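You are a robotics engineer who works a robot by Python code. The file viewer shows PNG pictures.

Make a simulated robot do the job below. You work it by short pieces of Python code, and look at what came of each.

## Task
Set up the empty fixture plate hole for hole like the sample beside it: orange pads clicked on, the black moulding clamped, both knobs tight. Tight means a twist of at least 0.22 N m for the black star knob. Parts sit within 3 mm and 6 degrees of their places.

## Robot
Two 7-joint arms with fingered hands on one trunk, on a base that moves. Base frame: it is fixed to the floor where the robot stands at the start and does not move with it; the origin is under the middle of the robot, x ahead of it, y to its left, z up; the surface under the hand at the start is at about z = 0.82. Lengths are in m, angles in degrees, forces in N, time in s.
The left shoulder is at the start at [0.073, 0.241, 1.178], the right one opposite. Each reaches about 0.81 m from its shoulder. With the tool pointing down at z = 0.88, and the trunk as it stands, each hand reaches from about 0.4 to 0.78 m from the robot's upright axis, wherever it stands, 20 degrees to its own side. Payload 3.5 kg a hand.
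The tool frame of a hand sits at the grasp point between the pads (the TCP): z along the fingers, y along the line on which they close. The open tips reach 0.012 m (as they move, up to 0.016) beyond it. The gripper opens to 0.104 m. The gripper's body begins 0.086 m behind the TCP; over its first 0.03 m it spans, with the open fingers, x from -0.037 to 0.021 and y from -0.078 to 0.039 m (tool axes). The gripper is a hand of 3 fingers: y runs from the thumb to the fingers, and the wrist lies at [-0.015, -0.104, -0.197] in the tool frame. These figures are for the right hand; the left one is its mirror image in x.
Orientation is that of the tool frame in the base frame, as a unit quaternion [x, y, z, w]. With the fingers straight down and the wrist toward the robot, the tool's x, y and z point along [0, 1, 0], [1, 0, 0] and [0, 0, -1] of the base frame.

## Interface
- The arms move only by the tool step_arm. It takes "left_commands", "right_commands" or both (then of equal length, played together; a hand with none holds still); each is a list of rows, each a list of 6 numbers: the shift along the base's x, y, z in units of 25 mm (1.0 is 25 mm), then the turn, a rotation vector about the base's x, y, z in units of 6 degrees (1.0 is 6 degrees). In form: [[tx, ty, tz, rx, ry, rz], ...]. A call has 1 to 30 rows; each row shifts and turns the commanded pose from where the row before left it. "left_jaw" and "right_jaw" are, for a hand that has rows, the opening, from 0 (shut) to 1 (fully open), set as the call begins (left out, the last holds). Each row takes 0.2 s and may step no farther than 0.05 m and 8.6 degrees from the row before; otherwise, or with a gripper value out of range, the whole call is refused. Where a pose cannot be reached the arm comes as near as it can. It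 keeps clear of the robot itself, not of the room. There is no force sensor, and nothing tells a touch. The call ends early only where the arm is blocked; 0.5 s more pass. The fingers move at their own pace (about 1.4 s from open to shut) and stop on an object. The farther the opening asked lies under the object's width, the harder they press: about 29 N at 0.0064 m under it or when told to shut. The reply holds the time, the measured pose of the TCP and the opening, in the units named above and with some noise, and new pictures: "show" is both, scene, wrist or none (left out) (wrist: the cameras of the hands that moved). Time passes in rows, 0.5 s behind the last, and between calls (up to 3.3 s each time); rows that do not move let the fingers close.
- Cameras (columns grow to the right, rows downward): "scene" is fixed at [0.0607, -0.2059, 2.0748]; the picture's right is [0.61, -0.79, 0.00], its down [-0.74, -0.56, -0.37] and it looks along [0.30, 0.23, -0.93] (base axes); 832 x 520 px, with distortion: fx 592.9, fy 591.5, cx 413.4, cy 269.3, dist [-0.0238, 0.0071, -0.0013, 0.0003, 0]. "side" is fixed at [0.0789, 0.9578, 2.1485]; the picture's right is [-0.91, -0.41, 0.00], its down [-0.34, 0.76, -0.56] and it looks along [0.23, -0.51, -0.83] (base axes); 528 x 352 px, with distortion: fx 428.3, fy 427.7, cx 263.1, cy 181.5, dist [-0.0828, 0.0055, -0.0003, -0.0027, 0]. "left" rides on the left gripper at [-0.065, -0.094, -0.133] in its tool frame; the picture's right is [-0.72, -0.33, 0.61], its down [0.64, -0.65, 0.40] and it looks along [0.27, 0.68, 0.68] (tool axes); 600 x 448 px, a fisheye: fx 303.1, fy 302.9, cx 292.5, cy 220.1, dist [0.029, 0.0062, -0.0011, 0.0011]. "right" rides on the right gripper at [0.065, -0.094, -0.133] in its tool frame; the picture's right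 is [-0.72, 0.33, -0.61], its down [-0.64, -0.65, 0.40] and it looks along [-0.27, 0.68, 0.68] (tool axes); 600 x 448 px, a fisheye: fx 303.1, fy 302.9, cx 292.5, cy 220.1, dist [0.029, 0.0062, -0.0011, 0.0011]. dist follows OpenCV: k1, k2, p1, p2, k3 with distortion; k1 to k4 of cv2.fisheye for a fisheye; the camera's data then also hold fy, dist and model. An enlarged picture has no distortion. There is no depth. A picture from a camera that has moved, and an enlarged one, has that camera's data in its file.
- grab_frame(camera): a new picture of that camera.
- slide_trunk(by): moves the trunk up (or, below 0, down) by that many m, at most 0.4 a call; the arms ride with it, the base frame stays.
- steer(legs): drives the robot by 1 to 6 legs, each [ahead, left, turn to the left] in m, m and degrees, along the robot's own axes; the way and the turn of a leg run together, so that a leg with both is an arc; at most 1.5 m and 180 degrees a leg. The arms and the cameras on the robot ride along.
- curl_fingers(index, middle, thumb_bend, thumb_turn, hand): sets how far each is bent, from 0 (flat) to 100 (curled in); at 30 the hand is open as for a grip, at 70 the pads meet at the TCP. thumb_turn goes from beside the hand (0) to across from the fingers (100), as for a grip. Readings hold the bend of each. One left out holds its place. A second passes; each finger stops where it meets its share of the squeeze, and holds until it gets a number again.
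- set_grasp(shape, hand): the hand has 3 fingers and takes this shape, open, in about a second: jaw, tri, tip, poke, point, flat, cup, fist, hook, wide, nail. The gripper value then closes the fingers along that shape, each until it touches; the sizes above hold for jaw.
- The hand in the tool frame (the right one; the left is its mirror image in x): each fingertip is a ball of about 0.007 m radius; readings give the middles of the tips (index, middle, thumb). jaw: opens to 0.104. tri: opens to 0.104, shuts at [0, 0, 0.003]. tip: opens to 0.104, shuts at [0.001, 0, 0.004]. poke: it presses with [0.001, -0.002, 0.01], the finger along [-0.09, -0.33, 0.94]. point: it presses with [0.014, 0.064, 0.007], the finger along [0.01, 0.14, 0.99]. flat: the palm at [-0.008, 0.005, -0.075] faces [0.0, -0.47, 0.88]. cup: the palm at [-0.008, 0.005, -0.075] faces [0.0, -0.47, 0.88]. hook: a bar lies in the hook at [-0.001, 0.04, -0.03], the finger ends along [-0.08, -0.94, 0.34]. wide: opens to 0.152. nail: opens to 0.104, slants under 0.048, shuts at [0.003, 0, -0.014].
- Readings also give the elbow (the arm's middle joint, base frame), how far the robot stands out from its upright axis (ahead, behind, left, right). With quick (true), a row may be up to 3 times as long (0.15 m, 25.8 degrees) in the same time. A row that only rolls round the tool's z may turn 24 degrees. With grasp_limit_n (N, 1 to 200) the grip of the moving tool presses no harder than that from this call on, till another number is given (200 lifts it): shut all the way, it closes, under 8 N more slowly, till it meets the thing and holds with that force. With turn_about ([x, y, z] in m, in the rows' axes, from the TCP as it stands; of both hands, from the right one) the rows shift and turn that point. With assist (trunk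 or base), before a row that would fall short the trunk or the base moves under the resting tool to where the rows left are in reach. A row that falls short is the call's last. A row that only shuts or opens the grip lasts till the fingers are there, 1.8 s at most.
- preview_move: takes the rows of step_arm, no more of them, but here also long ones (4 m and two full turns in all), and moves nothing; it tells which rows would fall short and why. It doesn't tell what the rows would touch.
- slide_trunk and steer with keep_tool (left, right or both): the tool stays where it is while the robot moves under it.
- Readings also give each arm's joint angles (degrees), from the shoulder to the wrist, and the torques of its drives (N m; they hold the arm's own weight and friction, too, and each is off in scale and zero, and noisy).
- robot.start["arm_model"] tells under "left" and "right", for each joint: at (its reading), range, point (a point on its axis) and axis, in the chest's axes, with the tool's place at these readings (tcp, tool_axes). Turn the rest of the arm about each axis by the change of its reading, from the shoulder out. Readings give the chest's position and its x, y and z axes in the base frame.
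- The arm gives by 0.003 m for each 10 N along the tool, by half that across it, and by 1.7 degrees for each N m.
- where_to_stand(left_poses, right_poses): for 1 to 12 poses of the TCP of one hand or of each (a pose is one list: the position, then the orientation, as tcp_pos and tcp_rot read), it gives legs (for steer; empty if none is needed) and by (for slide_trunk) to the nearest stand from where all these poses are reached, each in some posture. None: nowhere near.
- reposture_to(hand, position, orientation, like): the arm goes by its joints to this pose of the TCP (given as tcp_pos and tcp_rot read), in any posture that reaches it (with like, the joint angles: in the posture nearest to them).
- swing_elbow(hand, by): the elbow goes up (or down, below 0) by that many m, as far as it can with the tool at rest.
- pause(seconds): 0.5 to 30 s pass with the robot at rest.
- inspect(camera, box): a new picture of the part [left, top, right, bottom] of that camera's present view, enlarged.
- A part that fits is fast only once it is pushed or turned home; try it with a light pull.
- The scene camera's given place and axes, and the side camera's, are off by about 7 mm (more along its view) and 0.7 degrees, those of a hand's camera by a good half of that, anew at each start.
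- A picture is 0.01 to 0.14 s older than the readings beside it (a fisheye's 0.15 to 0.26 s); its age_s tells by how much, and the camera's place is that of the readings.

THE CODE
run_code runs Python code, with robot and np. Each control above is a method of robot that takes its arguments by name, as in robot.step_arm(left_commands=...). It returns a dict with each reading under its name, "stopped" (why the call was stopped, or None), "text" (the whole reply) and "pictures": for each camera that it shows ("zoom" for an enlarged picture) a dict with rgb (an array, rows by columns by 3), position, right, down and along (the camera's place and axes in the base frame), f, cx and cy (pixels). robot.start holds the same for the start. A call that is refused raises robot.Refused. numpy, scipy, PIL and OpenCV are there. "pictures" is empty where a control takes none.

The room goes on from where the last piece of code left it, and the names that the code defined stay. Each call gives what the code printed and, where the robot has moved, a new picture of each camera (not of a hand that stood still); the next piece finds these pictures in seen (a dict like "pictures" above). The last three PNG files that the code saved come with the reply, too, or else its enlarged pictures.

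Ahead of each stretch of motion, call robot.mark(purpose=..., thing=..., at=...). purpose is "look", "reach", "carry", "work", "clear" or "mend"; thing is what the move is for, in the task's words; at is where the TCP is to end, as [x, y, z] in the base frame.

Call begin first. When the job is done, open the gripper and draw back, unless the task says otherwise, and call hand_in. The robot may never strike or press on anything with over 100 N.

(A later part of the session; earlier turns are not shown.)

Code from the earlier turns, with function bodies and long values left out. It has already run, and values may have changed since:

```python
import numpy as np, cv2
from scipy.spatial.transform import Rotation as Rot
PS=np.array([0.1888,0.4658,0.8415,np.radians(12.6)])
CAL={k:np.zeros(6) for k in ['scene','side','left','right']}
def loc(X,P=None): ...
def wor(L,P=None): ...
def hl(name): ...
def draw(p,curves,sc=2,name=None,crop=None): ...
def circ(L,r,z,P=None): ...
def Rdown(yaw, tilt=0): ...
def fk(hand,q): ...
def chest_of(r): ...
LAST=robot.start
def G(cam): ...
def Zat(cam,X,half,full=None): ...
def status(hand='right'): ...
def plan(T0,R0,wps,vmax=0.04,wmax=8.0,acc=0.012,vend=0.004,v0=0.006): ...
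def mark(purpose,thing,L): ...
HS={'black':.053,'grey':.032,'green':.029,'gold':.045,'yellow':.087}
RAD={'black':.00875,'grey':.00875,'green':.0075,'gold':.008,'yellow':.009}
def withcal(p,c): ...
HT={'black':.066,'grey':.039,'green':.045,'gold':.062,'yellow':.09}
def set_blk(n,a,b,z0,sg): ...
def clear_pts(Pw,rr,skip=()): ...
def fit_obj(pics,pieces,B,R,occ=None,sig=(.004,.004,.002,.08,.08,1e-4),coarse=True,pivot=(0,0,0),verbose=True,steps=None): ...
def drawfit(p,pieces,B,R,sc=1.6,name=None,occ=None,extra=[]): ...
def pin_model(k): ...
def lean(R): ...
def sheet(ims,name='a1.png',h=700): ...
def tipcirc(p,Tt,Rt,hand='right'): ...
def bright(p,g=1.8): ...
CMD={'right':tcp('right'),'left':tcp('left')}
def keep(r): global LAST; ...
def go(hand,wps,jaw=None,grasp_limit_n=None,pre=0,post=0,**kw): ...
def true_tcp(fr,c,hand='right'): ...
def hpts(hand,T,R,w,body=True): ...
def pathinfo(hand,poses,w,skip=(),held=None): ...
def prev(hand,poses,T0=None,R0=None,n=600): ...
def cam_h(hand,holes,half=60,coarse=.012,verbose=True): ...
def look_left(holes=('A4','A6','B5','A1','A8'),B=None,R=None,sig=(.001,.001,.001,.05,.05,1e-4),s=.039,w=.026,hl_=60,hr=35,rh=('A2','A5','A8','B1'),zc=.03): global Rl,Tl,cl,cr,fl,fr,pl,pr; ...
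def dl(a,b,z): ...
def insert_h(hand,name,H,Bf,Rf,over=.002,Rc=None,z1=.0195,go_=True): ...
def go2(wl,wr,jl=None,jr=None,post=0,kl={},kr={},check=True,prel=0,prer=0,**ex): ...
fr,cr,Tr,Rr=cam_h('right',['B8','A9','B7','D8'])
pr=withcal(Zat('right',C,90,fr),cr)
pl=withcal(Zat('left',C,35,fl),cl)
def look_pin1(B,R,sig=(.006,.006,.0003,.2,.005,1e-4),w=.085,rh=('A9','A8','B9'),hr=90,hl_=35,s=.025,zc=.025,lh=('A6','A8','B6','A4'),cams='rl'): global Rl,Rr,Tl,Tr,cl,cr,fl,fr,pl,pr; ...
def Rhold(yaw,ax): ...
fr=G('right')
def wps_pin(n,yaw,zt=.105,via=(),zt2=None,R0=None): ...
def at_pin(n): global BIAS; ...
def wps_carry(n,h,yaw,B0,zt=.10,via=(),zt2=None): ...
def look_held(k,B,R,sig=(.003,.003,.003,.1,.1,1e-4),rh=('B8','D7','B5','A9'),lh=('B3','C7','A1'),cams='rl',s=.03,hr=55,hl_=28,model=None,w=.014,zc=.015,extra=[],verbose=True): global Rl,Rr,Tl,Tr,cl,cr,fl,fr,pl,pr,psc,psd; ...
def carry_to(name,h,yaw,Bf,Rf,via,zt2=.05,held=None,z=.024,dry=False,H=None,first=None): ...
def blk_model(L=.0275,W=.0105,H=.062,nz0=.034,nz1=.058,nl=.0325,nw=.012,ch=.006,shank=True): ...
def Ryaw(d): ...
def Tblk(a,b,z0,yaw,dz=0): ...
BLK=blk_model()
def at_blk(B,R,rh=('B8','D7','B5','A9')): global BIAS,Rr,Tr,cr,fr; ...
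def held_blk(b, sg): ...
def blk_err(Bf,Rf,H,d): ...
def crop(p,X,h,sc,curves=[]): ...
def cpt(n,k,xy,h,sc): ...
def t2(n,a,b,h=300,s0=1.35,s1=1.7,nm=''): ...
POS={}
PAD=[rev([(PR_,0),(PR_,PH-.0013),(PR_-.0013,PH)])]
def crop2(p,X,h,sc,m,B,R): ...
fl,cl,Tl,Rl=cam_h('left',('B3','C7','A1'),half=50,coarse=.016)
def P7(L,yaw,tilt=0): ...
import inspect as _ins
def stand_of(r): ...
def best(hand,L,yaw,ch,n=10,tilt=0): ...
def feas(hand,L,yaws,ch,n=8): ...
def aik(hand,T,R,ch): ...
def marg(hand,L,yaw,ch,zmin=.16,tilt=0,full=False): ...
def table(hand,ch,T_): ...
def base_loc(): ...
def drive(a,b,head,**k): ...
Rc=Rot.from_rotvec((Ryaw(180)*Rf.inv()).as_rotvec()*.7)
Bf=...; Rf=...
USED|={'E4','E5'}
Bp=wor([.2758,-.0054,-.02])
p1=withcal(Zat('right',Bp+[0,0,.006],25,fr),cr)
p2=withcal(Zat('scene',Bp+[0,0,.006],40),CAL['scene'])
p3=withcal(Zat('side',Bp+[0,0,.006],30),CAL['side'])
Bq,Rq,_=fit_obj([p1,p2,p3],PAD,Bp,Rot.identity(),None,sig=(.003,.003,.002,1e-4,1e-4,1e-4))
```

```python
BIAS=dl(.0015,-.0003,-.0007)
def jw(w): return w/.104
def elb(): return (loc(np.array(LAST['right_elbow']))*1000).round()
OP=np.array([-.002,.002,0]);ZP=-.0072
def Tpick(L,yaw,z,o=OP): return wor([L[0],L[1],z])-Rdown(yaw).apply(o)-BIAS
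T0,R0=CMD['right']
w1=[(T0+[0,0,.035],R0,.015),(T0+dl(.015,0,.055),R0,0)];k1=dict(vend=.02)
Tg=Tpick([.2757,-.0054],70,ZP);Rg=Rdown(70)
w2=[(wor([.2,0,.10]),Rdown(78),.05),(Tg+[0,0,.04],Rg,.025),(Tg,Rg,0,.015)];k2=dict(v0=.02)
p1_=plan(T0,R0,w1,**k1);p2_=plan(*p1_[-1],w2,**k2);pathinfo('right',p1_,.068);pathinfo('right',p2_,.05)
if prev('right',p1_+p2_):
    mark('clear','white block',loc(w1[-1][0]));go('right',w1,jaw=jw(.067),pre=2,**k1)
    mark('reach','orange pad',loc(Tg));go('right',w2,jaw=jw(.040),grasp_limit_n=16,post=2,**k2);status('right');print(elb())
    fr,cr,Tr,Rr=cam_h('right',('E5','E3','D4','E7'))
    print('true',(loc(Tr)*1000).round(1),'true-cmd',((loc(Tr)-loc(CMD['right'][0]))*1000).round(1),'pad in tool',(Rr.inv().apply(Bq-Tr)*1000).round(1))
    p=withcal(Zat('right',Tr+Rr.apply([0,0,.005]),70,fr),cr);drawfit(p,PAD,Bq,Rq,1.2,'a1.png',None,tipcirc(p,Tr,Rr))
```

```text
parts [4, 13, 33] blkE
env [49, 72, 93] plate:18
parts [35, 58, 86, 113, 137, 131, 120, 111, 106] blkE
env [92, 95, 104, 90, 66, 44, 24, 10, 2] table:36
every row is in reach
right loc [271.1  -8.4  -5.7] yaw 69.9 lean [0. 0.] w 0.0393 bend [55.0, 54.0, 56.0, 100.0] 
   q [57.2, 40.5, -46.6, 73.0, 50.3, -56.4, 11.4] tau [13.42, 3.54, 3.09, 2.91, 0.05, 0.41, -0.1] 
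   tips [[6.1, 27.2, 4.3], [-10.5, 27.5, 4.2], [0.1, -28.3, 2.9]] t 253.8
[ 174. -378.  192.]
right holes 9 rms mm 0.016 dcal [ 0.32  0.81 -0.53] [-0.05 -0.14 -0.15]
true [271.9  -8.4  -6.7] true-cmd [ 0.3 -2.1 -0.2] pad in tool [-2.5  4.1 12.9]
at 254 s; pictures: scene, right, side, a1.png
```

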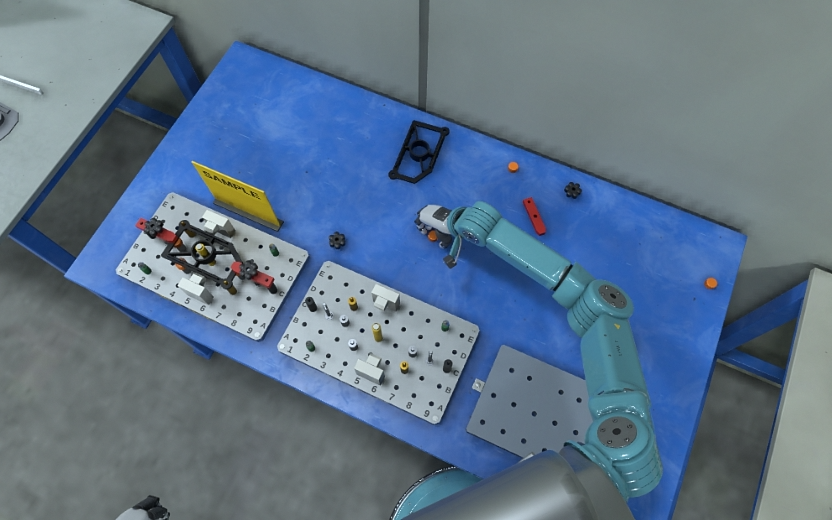

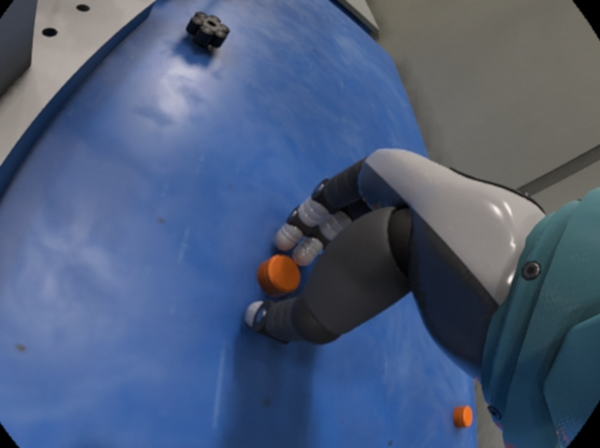

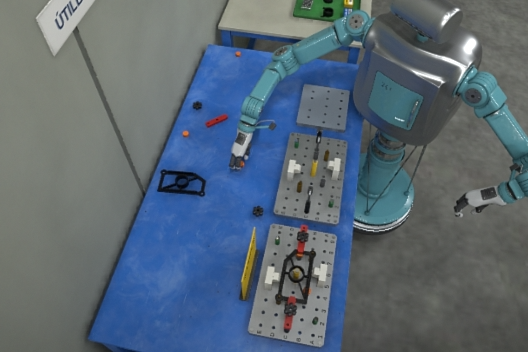

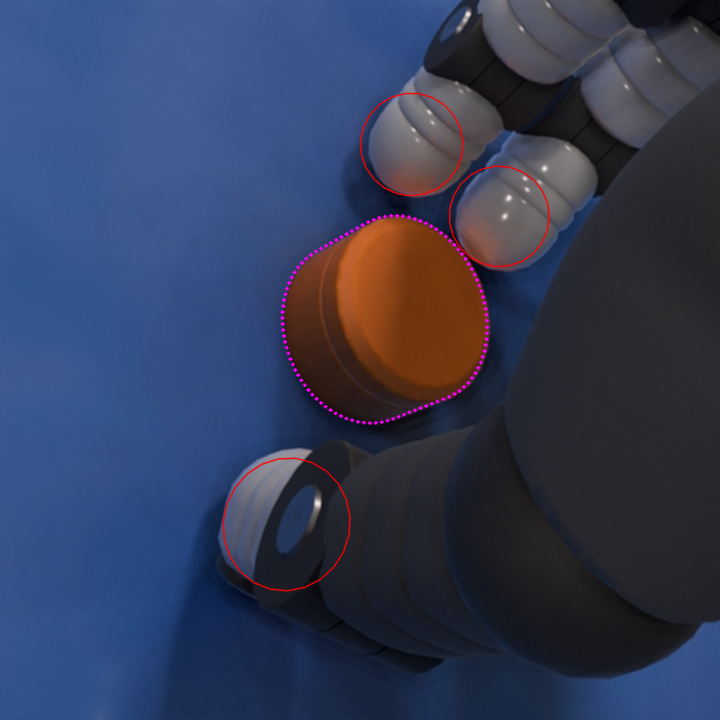

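```python
def curl(i,m,t,hand='right'): r=keep(robot.curl_fingers(index=i,middle=m,thumb_bend=t,hand=hand));status(hand);return r
def tool_true(hand='right',f=None):
    f=G(hand) if f is None else f;Tt,Rt=true_tcp(f,CAL[hand],hand);return f,CAL[hand],Tt,Rt
def look_tool(model,Bt,Rt_=None,half=70,sig=(.003,.003,.001,.03,.03,1e-4),w=.024,zc=.006,name='a1.png'):
    """fit a held thing in the wrist picture; Bt: its origin in the tool frame"""
    f,c,Tt,Rt=tool_true();B=Tt+Rt.apply(Bt);Ro=Rot.identity() if Rt_ is None else Rt_
    p=withcal(Zat('right',B+[0,0,zc],half,f),c);occ=hpts('right',Tt,Rt,w,False)
    Bf,Rf,_=fit_obj([p],model,B,Ro,occ,sig=sig,pivot=(0,0,zc));b=Rt.inv().apply(Bf-Tt)
    print('in tool',(b*1000).round(1),'lean',lean(Rf).round(1),'at',(loc(Bf)*1000).round(1));drawfit(bright(p,1.3),model,Bf,Rf,1.2,name,occ,tipcirc(p,Tt,Rt));return b,Bf,Rf
mark('reach','orange pad',loc(CMD['right'][0]))
curl(61.5,63,72)
bp,Bf,Rf=look_tool(PAD,np.array([-.002,.003,.0129]),sig=(.003,.003,.0003,.02,.02,1e-4))
```

```text
right loc [269.6  -6.8  -6.4] yaw 69.9 lean [0.03 0.11] w 0.0159 bend [59.0, 60.0, 71.0, 100.0] 
   q [57.2, 40.5, -46.6, 73.0, 50.3, -56.4, 11.4] tau [12.81, 3.94, 3.29, 2.78, 0.03, 0.45, -0.17] 
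   tips [[6.8, 20.7, 4.9], [-12.2, 19.2, 5.3], [1.8, -10.0, 4.6]] t 255.1
fit [(54, 0.79, -0.01)]
in tool [-1.5  6.2 12.8] lean [-2.1 -2.4] at [274.7  -2.4 -18.6]
at 255 s; pictures: scene, right, side, a1.png
```

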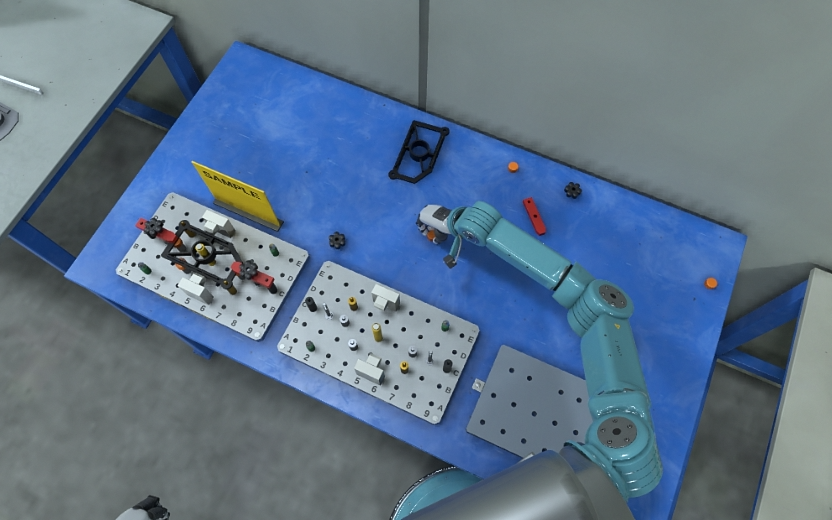

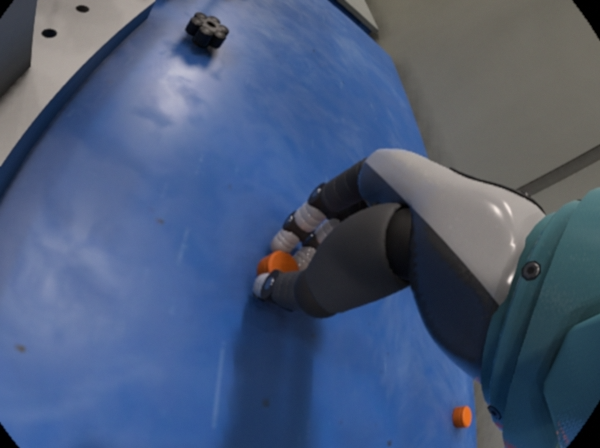

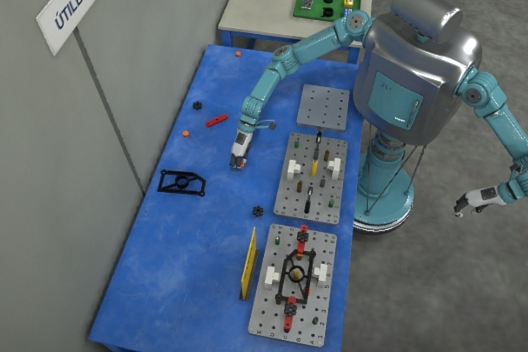

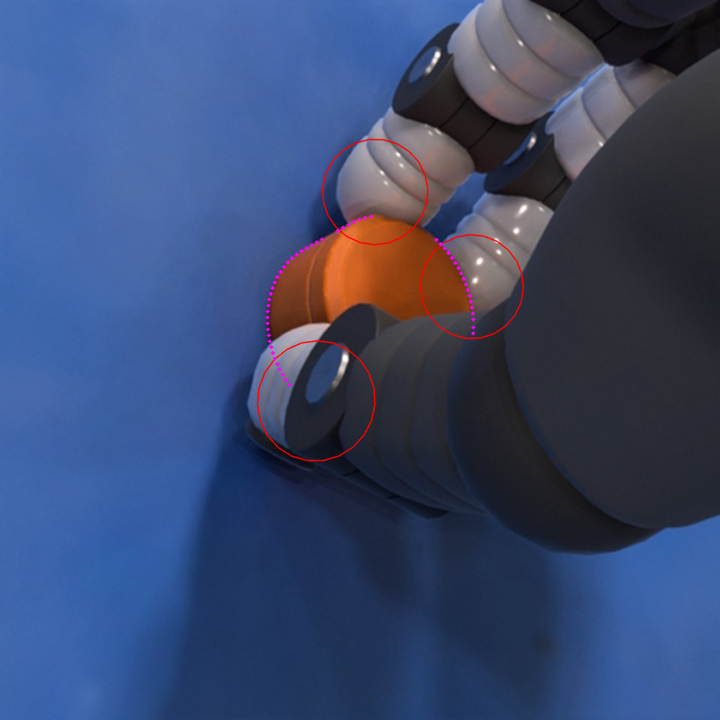

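```python
def carry_pad(h,yaw,bp,via,nm,z=.043):
    T0,R0=CMD['right'];Rt=Rdown(yaw);Tt=wor(hl(h)+[0,0,z])-Rt.apply(bp)-BIAS
    wps=[(T0+[0,0,.03],R0,.02,.015)]+via+[(Tt+[0,0,.035],Rt,.025),(Tt,Rt,0,.015)]
    ps=plan(T0,R0,wps);pathinfo('right',ps,.02,skip=(nm,),held=(np.array([bp-[0,0,.006]]),np.array([.013])))
    if prev('right',ps):
        mark('carry','orange pad',loc(Tt));go('right',wps,post=2);status('right');print(elb());return True
BIAS=dl(.001,-.001,-.0005)
if carry_pad('C7',52,bp,[(wor([.17,-.055,.085]),Rdown(60),.05)],'grey2'):
    Bf,Rf=look_held('p',wor(hl('C7')+[0,0,.043]),Rot.identity(),sig=(.002,.002,.002,.04,.04,1e-4),model=PAD,w=.018,s=.006,zc=.006,hr=60,hl_=15,rh=('B6','C6','D6','B8'),lh=('B3','D4','A8'),cams='rlsc')
```

```text
parts [112, 121, 126, 118, 98, 71, 48, 41, 32, 14, 15, 13, 13] studC8
env [12, 28, 44, 62, 79, 77, 75, 76, 77, 78, 68, 53, 44] table:36
held [4, 20, 37, 54, 71, 71, 51, 47, 49, 31, 24, 20, 18] table:0
every row is in reach
right loc [ -6.4 -84.   57.7] yaw 52.0 lean [ 0.36 -0.04] w 0.0158 bend [61.0, 59.0, 71.0, 100.0] 
   q [52.1, 29.9, -60.8, 130.6, 19.3, -110.4, 74.5] tau [9.02, -0.07, 3.17, 3.05, -0.54, 0.18, -0.18] 
   tips [[7.9, 19.2, 3.9], [-9.7, 21.1, 4.4], [-1.3, -9.6, 3.7]] t 258.2
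[ 132. -348.  150.]
right holes 8 rms mm 0.040 dcal [1.52 0.46 1.44] [ 0.02 -0.13 -0.01]
left holes 18 rms mm 0.090 dcal [ 0.84 -0.25 -0.17] [-0.23  0.16  0.14]
fit [(26, 0.96, 0.01), (61, 0.56, 0.02), (13, 0.85, 0.04), None]
base [  0.  -80.9  43.1] lean [1.1 1.1] axis at tips [-2.7  6.2  3.8] base in tool [-2.6  5.9 13.5] true-cmd [ 0.2 -0.9  0.2]
at 258 s; pictures: scene, right, side, a1.png
```

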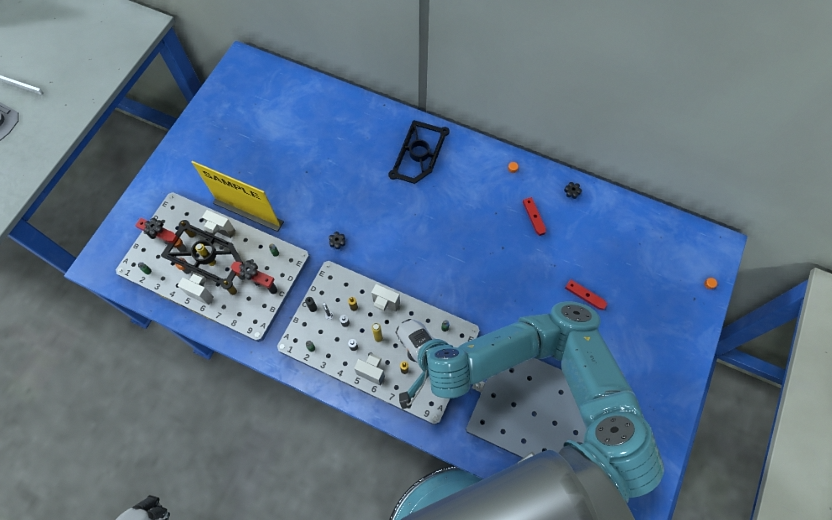

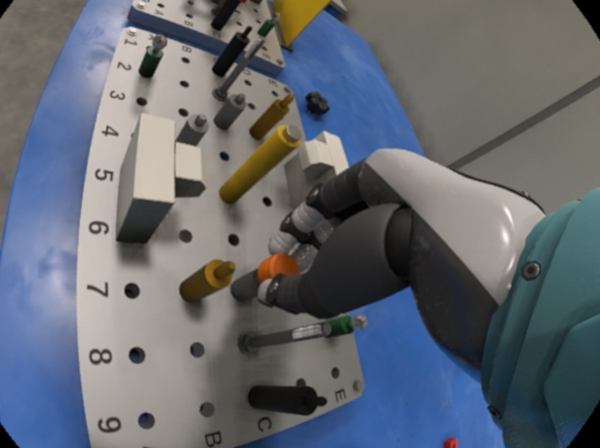

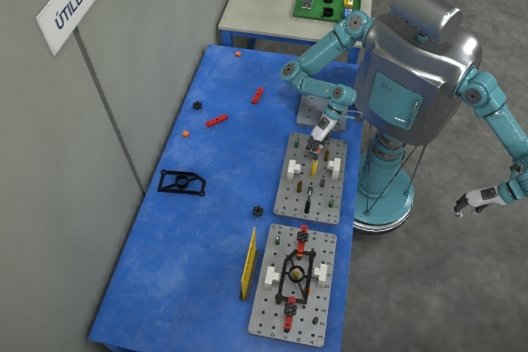

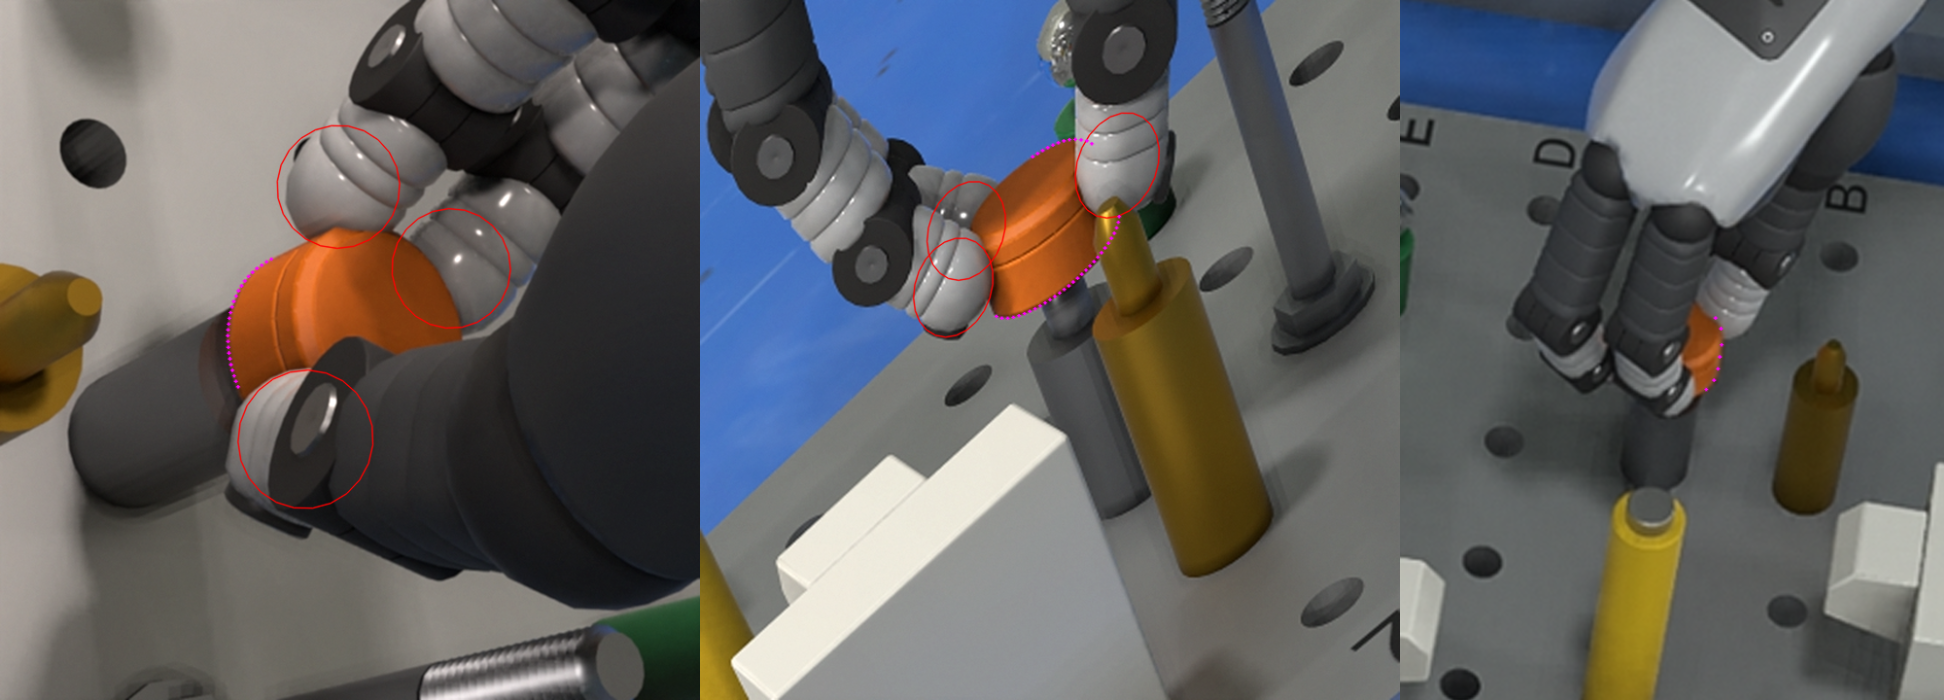

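```python
def tau(): return np.array(LAST['right_joint torques'])
def force_from(dt,hand='right'):
    q=np.array(LAST[hand+'_joint angles']);t,Rr_,pts,axs=fk(hand,q);cp,cR=chest_of(LAST);J=np.cross(axs,t-pts)@cR.T
    return np.linalg.lstsq(J,dt,rcond=None)[0],(J[:,2]@dt)/(J[:,2]@J[:,2])
def press_pad(h,Bf,over=.004):
    T0,R0=CMD['right'];H=wor(hl(h)+[0,0,.032]);d=H-Bf;Ta=T0+[d[0],d[1],0]+[0,0,min(0,H[2]+.009-Bf[2])];Tb=T0+d-[0,0,over]
    wps=[(Ta,R0,0,.004),(Tb,R0,0,.003)];kw=dict(v0=.003,vend=.002)
    if prev('right',plan(T0,R0,wps,**kw)):
        t0=tau();mark('work','orange pad',loc(Tb));go('right',wps,post=2,**kw);status('right');print('force',force_from(tau()-t0),'cmd',loc(CMD['right'][0])*1000)
press_pad('C7',Bf)
Bf,Rf=look_held('p',wor(hl('C7')+[0,0,.033]),Rot.identity(),sig=(.001,.001,.003,.04,.04,1e-4),model=PAD,w=.018,s=.006,zc=.006,hr=60,hl_=15,rh=('B6','C6','D6','B8'),lh=('B3','D4','A8'),cams='rlsc')
```

```text
every row is in reach
right loc [ -6.5 -84.   45.9] yaw 52.1 lean [0.46 0.16] w 0.0156 bend [61.0, 60.0, 71.0, 100.0] 
   q [50.7, 30.4, -61.8, 129.7, 17.4, -108.2, 74.6] tau [7.13, 0.95, 1.16, 1.62, 0.28, -0.31, -0.31] 
   tips [[7.9, 19.2, 3.9], [-9.5, 19.8, 5.3], [0.0, -11.2, 3.9]] t 259.9
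force (array([ 0.8121, -0.5218, -6.2243]), np.float64(-6.601199791035639)) cmd [ -5.9837 -82.0863  41.2494]
right holes 7 rms mm 0.031 dcal [ 1.22 -0.27  1.73] [ 0.04 -0.01  0.07]
left holes 16 rms mm 0.035 dcal [ 0.75 -0.23  0.09] [-0.22  0.19  0.11]
fit [(31, 1.0, 0.03), (60, 0.65, -0.03), (13, 0.77, 0.07), None]
base [  0.2 -80.4  32.6] lean [-0.8 -0. ] axis at tips [-2.7  5.5  3.8] base in tool [-2.8  5.6 11.8] true-cmd [ 0.5 -1.   3.2]
at 260 s; pictures: scene, right, side, a1.png
```

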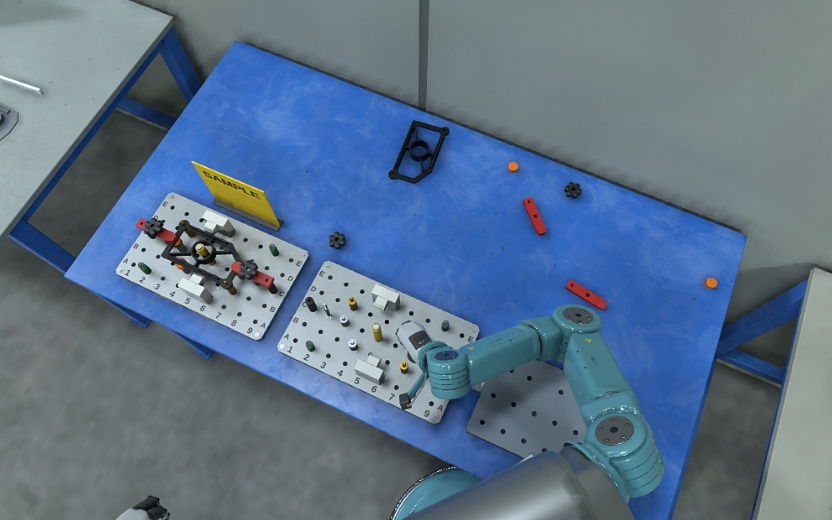

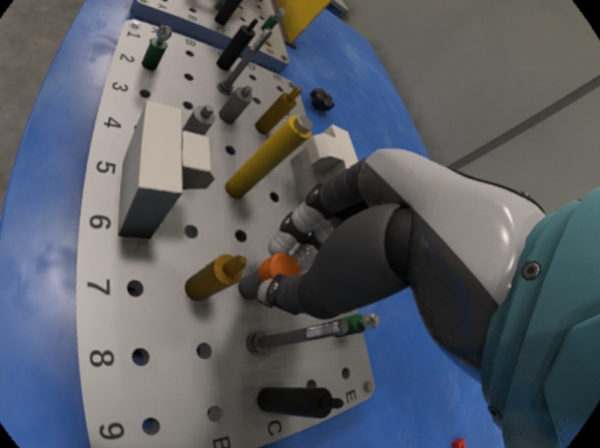

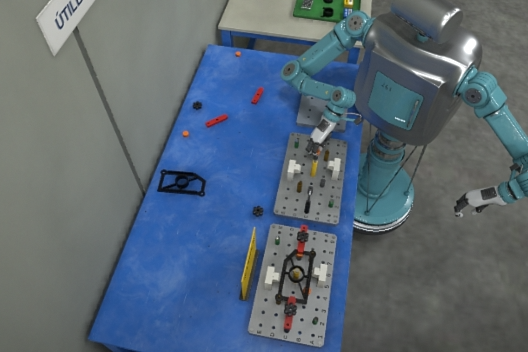

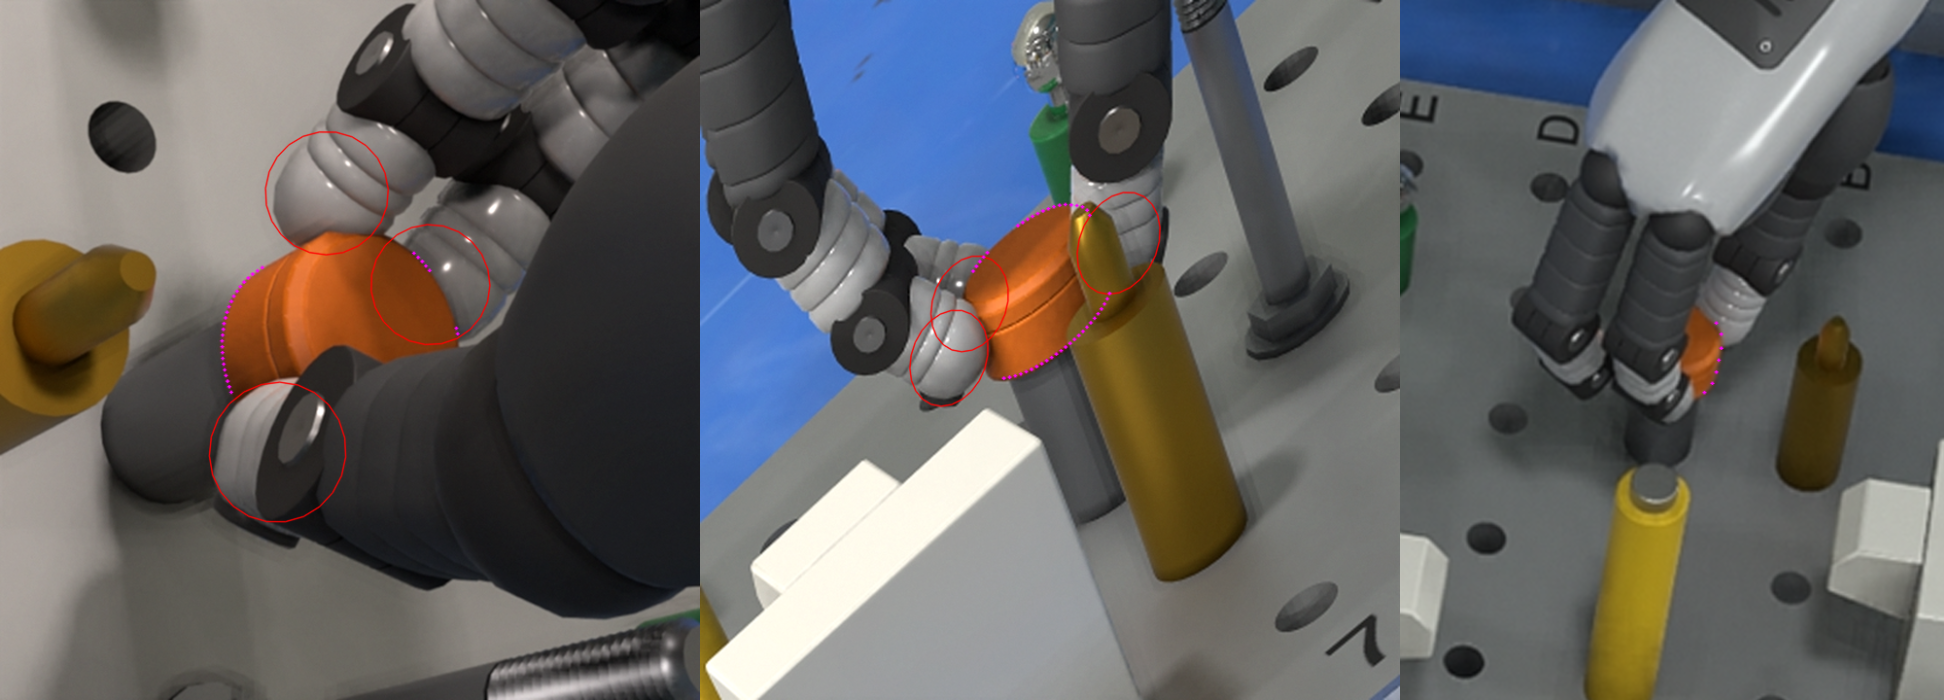

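```python
plA=pl;prA=pr;BfA=Bf
T0,R0=CMD['right'];t0=tau();mark('work','orange pad',loc(T0)-[0,0,.004])
go('right',[(T0-[0,0,.0045],R0,0,.002)],post=2,v0=.002,vend=.002);status('right');print('force',force_from(tau()-t0),'cmd',loc(CMD['right'][0])*1000)
Bf,Rf=look_held('p',wor(hl('C7')+[0,0,.0325]),Rot.identity(),sig=(.001,.001,.003,.04,.04,1e-4),model=PAD,w=.018,s=.006,zc=.006,hr=60,hl_=15,rh=('B6','C6','D6','B8'),lh=('B3','D4','A8'),cams='rlsc')
```

```text
right loc [ -4.8 -83.2  42.9] yaw 52.1 lean [0.3  0.37] w 0.0152 bend [62.0, 60.0, 71.0, 100.0] 
   q [50.4, 30.6, -62.0, 129.5, 16.8, -107.6, 74.7] tau [5.27, 1.12, 0.36, 0.78, 0.93, -0.43, -0.36] 
   tips [[7.0, 17.6, 3.8], [-9.8, 19.9, 4.1], [-2.2, -11.3, 4.9]] t 261.0
force (array([-0.3987, -0.0081, -4.4431]), np.float64(-4.424275623646116)) cmd [ -5.9837 -82.0863  36.7494]
right holes 7 rms mm 0.022 dcal [0.76 0.27 0.4 ] [ 0.09 -0.06 -0.13]
left holes 16 rms mm 0.069 dcal [ 0.13 -1.1   1.64] [-0.16  0.09 -0.03]
fit [(42, 1.0, -0.01), (67, 0.73, 0.01), (13, 0.85, 0.07), None]
base [  0.2 -80.3  32.6] lean [-0.8 -0. ] axis at tips [-3.   5.4  3.8] base in tool [-3.   5.4  9.8] true-cmd [ 0.4 -0.7  5.6]
at 261 s; pictures: scene, side, a1.png
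```

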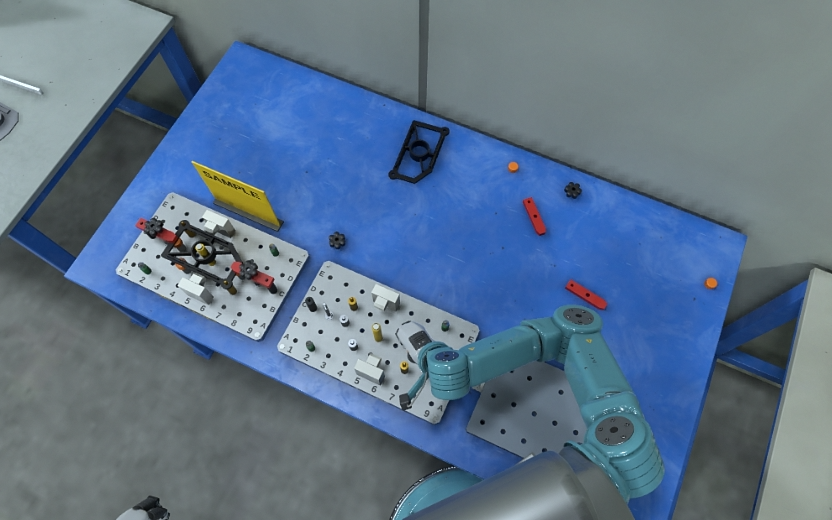

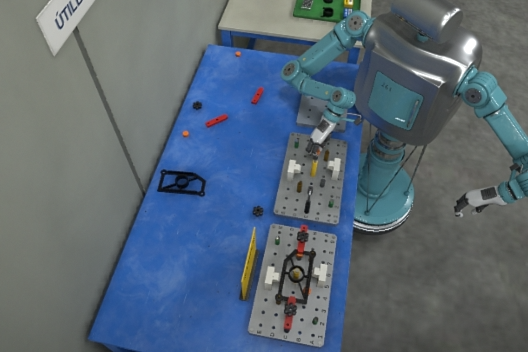

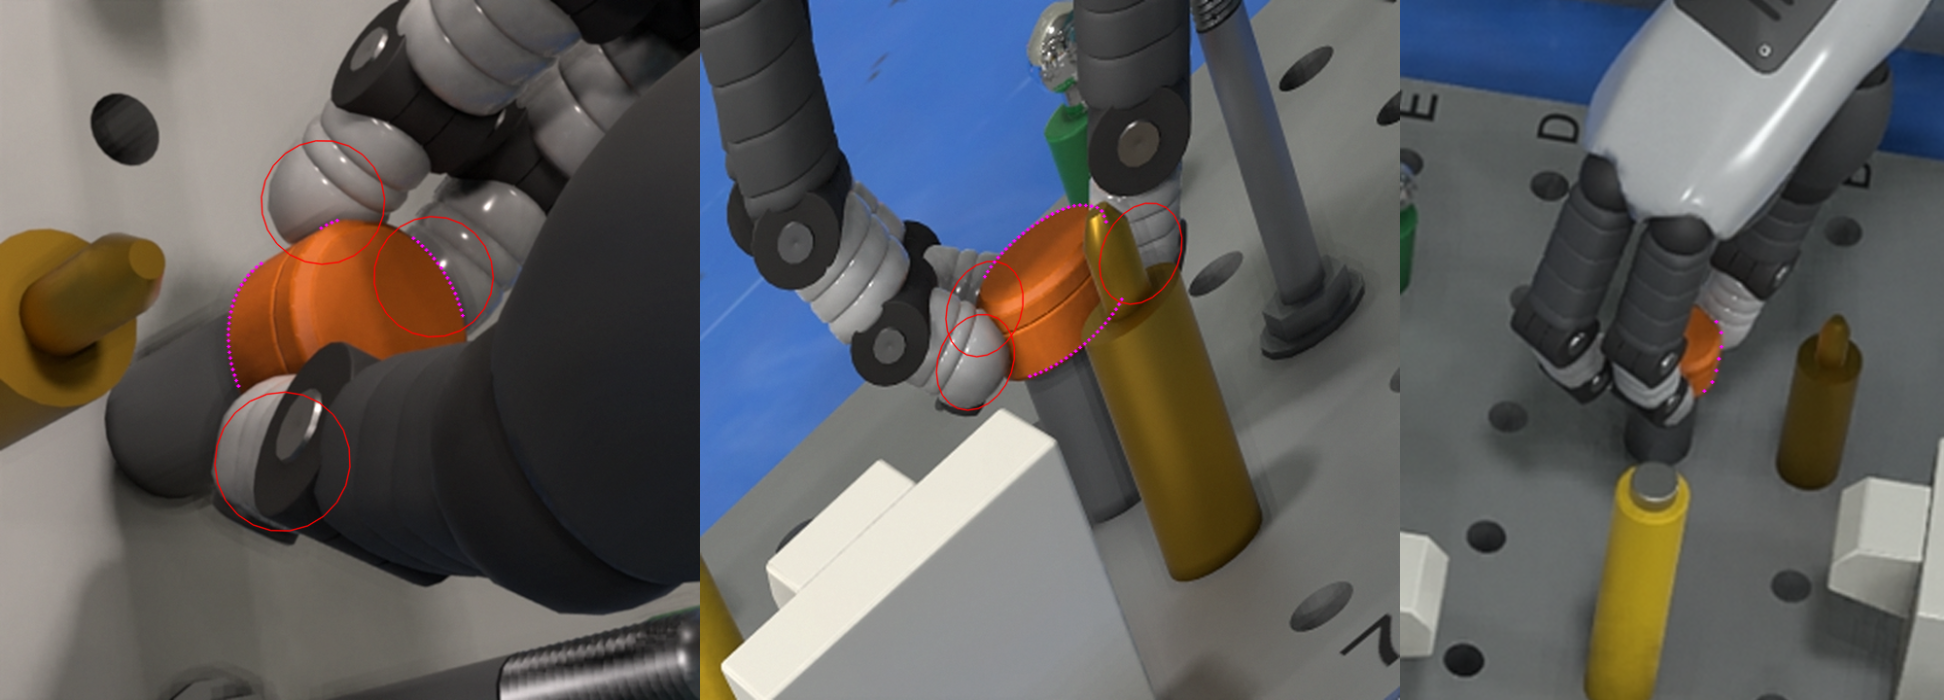

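```python
plB=pl
T0,R0=CMD['right'];t0=tau();mark('work','orange pad',loc(T0)+[0,0,.012])
go('right',[(T0+[0,0,.012],R0,0,.005)],post=2,v0=.004,vend=.002);status('right');print('force',force_from(tau()-t0),'cmd',loc(CMD['right'][0])*1000)
Bf,Rf=look_held('p',wor(hl('C7')+[0,0,.035]),Rot.identity(),sig=(.001,.001,.003,.04,.04,1e-4),model=PAD,w=.018,s=.006,zc=.003,hr=60,hl_=15,rh=('B6','C6','D6','B8'),lh=('B3','D4','A8'),cams='rlsc',extra=[circ(hl('C7'),.0089,0)])
```

```text
right loc [ -5.  -83.6  47.8] yaw 52.0 lean [ 0.31 -0.15] w 0.0158 bend [61.0, 59.0, 71.0, 100.0] 
   q [51.0, 30.2, -61.1, 130.0, 18.1, -109.0, 74.3] tau [10.42, -1.59, 2.49, 2.79, -0.57, 0.13, -0.19] 
   tips [[7.0, 17.6, 3.8], [-10.4, 19.4, 5.3], [-2.2, -11.3, 4.9]] t 262.2
force (array([-2.5584,  3.367 , 10.5313]), np.float64(12.769712689859954)) cmd [ -5.9837 -82.0863  48.7494]
right holes 8 rms mm 0.024 dcal [ 0.68 -0.19  1.43] [0.13 0.04 0.08]
left holes 16 rms mm 0.033 dcal [ 0.79 -0.63  0.73] [-0.26  0.08  0.07]
fit [(29, 1.0, -0.01), (61, 0.65, 0.0), (13, 0.54, 0.21), None]
base [  0.7 -81.   35.4] lean [ 1.  -0.5] axis at tips [-3.1  5.5  3.8] base in tool [-2.9  5.5 12.2] true-cmd [ 1.1 -1.4 -1.1]
at 262 s; pictures: scene, right, side, a1.png
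```

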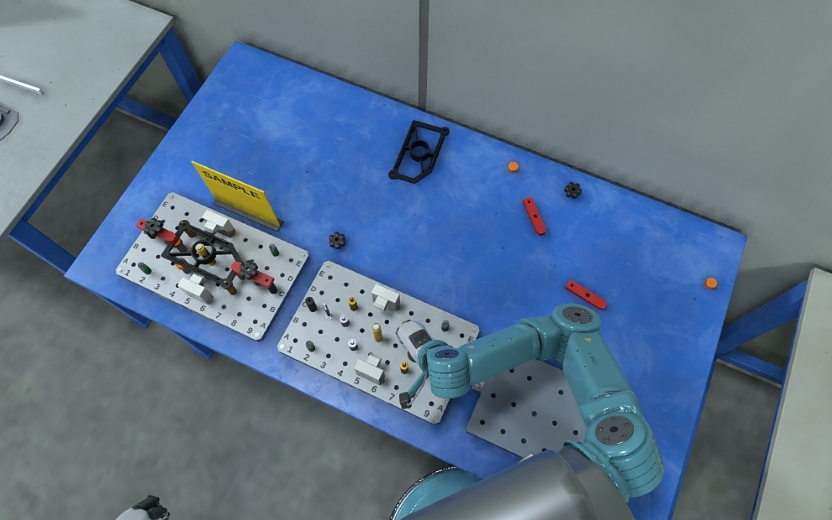

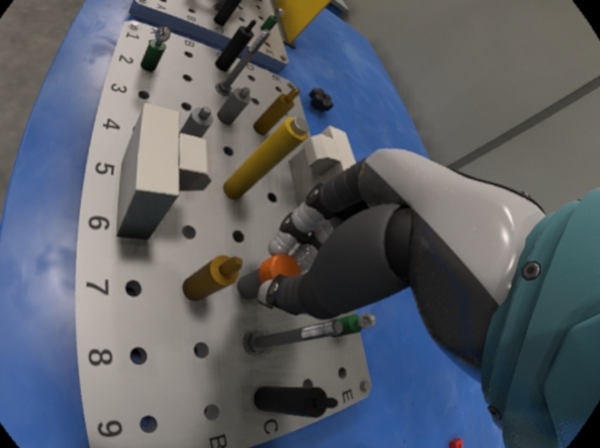

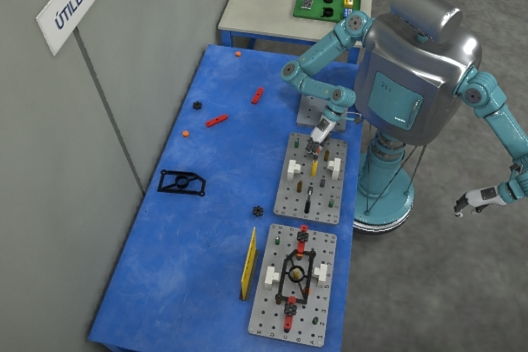

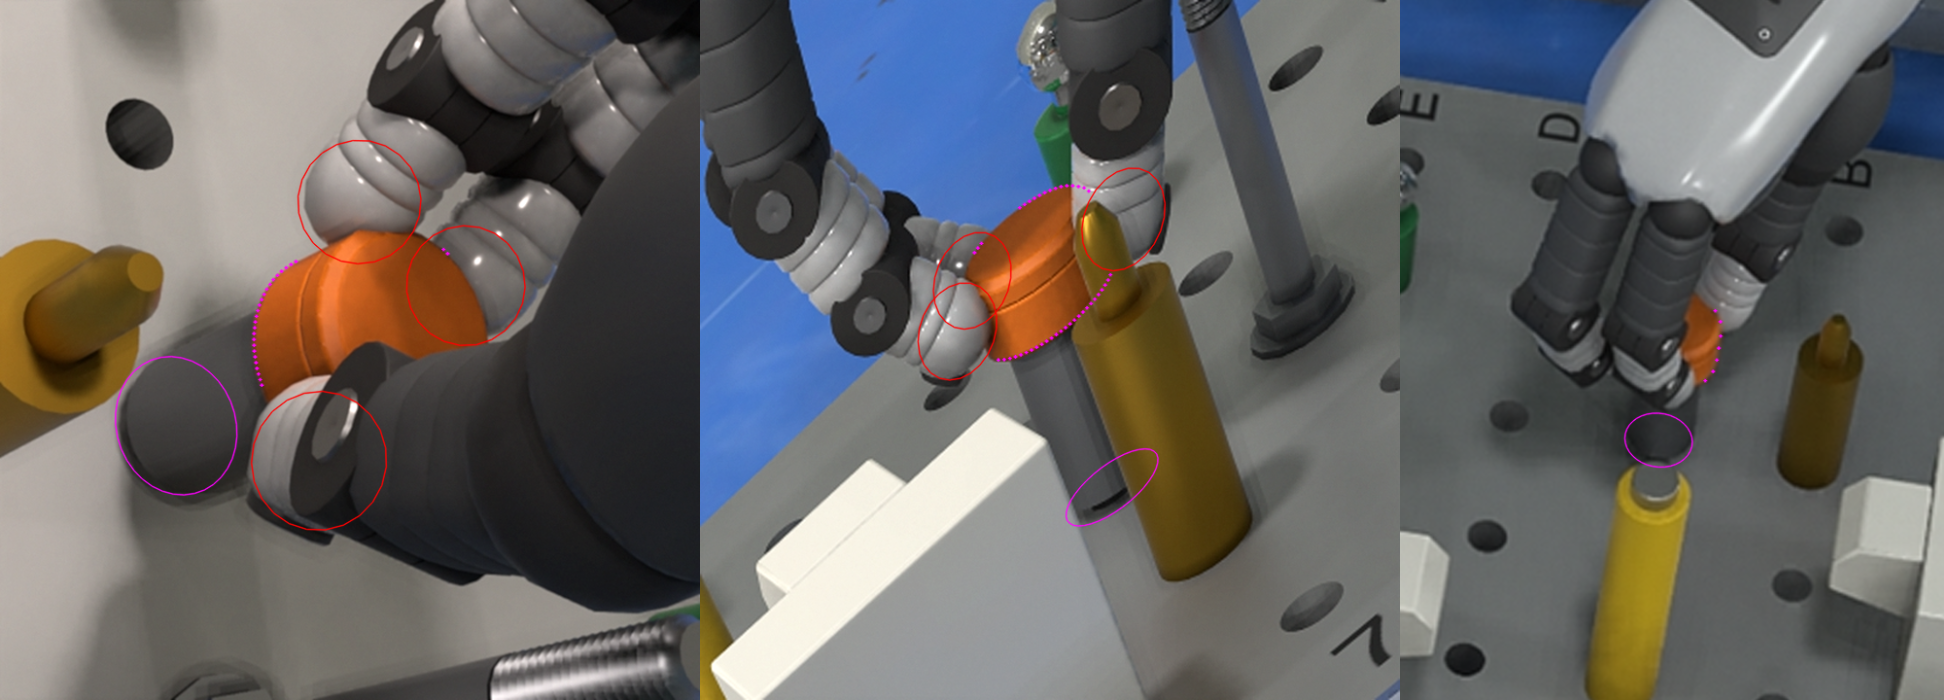

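```python
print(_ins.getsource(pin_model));print(HS,HT,RAD,PS)
ims=[]
for h in('B4','C3'):
    X=wor(hl(h)+[0,0,.02]);p=withcal(Zat('left',X,15,fl),cl)
    ims.append(draw(bright(p,1.2),[circ(hl(h),.0089,0),(circ(hl(h),.0089,.032),(0,255,255))],1.2))
for h in('B4','C7'):
    X=wor(hl(h)+[0,0,.02],PS) if 'P' in _ins.signature(wor).parameters or len(_ins.signature(wor).parameters)>1 else None
    p=withcal(Zat('left',X,15,fl),cl);ims.append(draw(bright(p,1.2),[],1.2))
sheet(ims[:2],'a1.png',h=720);sheet(ims[2:],'a2.png',h=720);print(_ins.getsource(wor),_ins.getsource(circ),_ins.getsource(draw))
```

```text
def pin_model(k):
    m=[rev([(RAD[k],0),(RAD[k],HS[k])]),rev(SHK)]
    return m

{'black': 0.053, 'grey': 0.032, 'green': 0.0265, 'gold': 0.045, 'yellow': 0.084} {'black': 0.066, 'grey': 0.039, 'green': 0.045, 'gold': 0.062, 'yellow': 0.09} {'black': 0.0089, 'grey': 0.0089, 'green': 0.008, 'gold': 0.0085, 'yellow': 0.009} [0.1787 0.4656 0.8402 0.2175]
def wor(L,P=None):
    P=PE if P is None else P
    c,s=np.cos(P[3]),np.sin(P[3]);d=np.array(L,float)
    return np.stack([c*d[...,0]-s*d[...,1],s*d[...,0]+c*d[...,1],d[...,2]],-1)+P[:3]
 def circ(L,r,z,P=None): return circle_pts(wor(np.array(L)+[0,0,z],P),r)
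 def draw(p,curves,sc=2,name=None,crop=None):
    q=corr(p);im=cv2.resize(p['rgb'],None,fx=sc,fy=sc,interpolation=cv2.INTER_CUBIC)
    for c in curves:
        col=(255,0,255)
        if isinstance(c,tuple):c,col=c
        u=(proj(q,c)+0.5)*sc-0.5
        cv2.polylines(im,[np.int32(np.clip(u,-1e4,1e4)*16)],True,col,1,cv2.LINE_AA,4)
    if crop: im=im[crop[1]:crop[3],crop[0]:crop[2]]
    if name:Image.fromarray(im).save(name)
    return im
at 262 s; pictures: a1.png, a2.png
```

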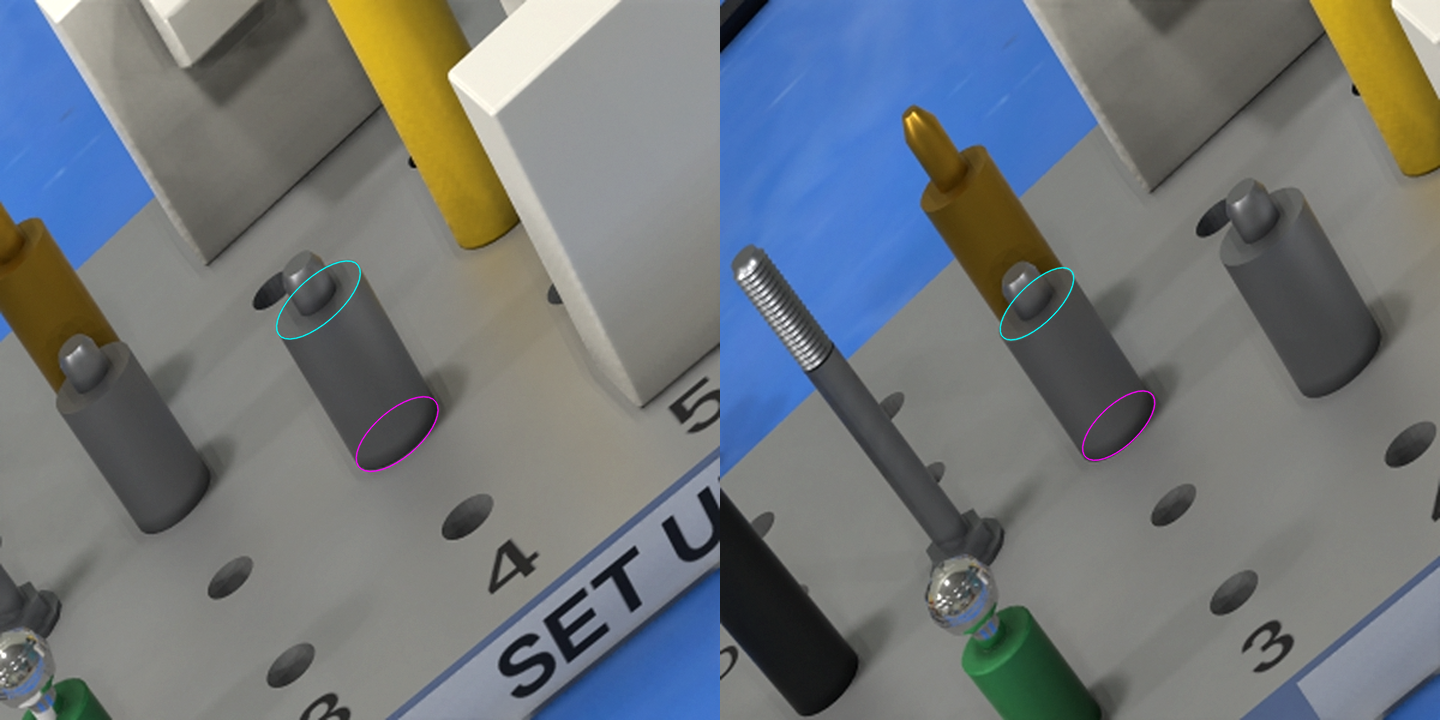

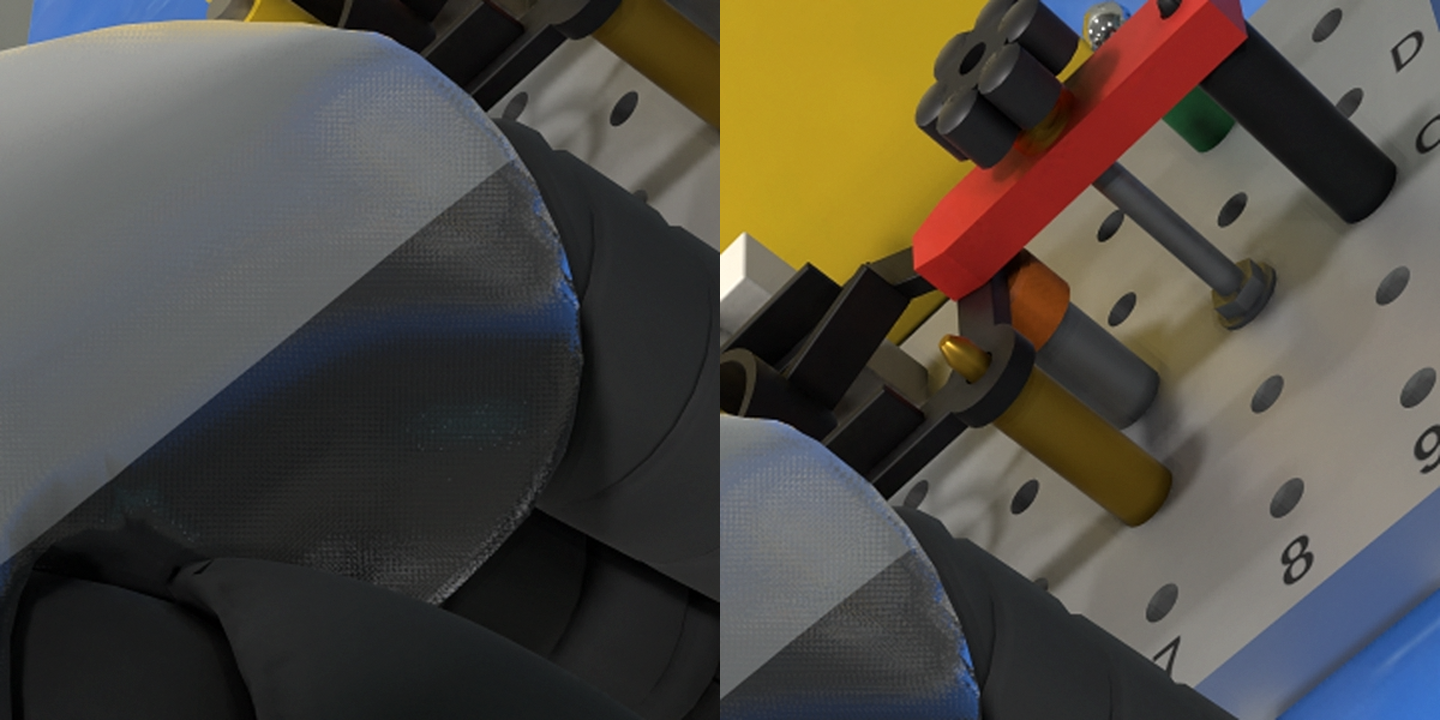

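```python
X=wor(hl('C7')+[0,0,.02],PS);p=withcal(Zat('left',X,8,fl),cl)
i1=draw(bright(p,1.8),[circ(hl('C7'),.0089,0,PS),(circ(hl('C7'),.012,.032,PS),(0,255,255))],1.5)
X=wor(hl('C7')+[0,0,.02]);p2=withcal(Zat('left',X,8,fl),cl)
i2=draw(bright(p2,1.3),[circ(hl('C7')+[.0005,-.0005,0],.0089,0.0028),(circ(hl('C7')+[.0007,-.001,0],.012,.0354),(0,255,255))],1.5)
sheet([i1,i2],'a1.png',h=900)
```

```text
at 262 s; pictures: a1.png
```

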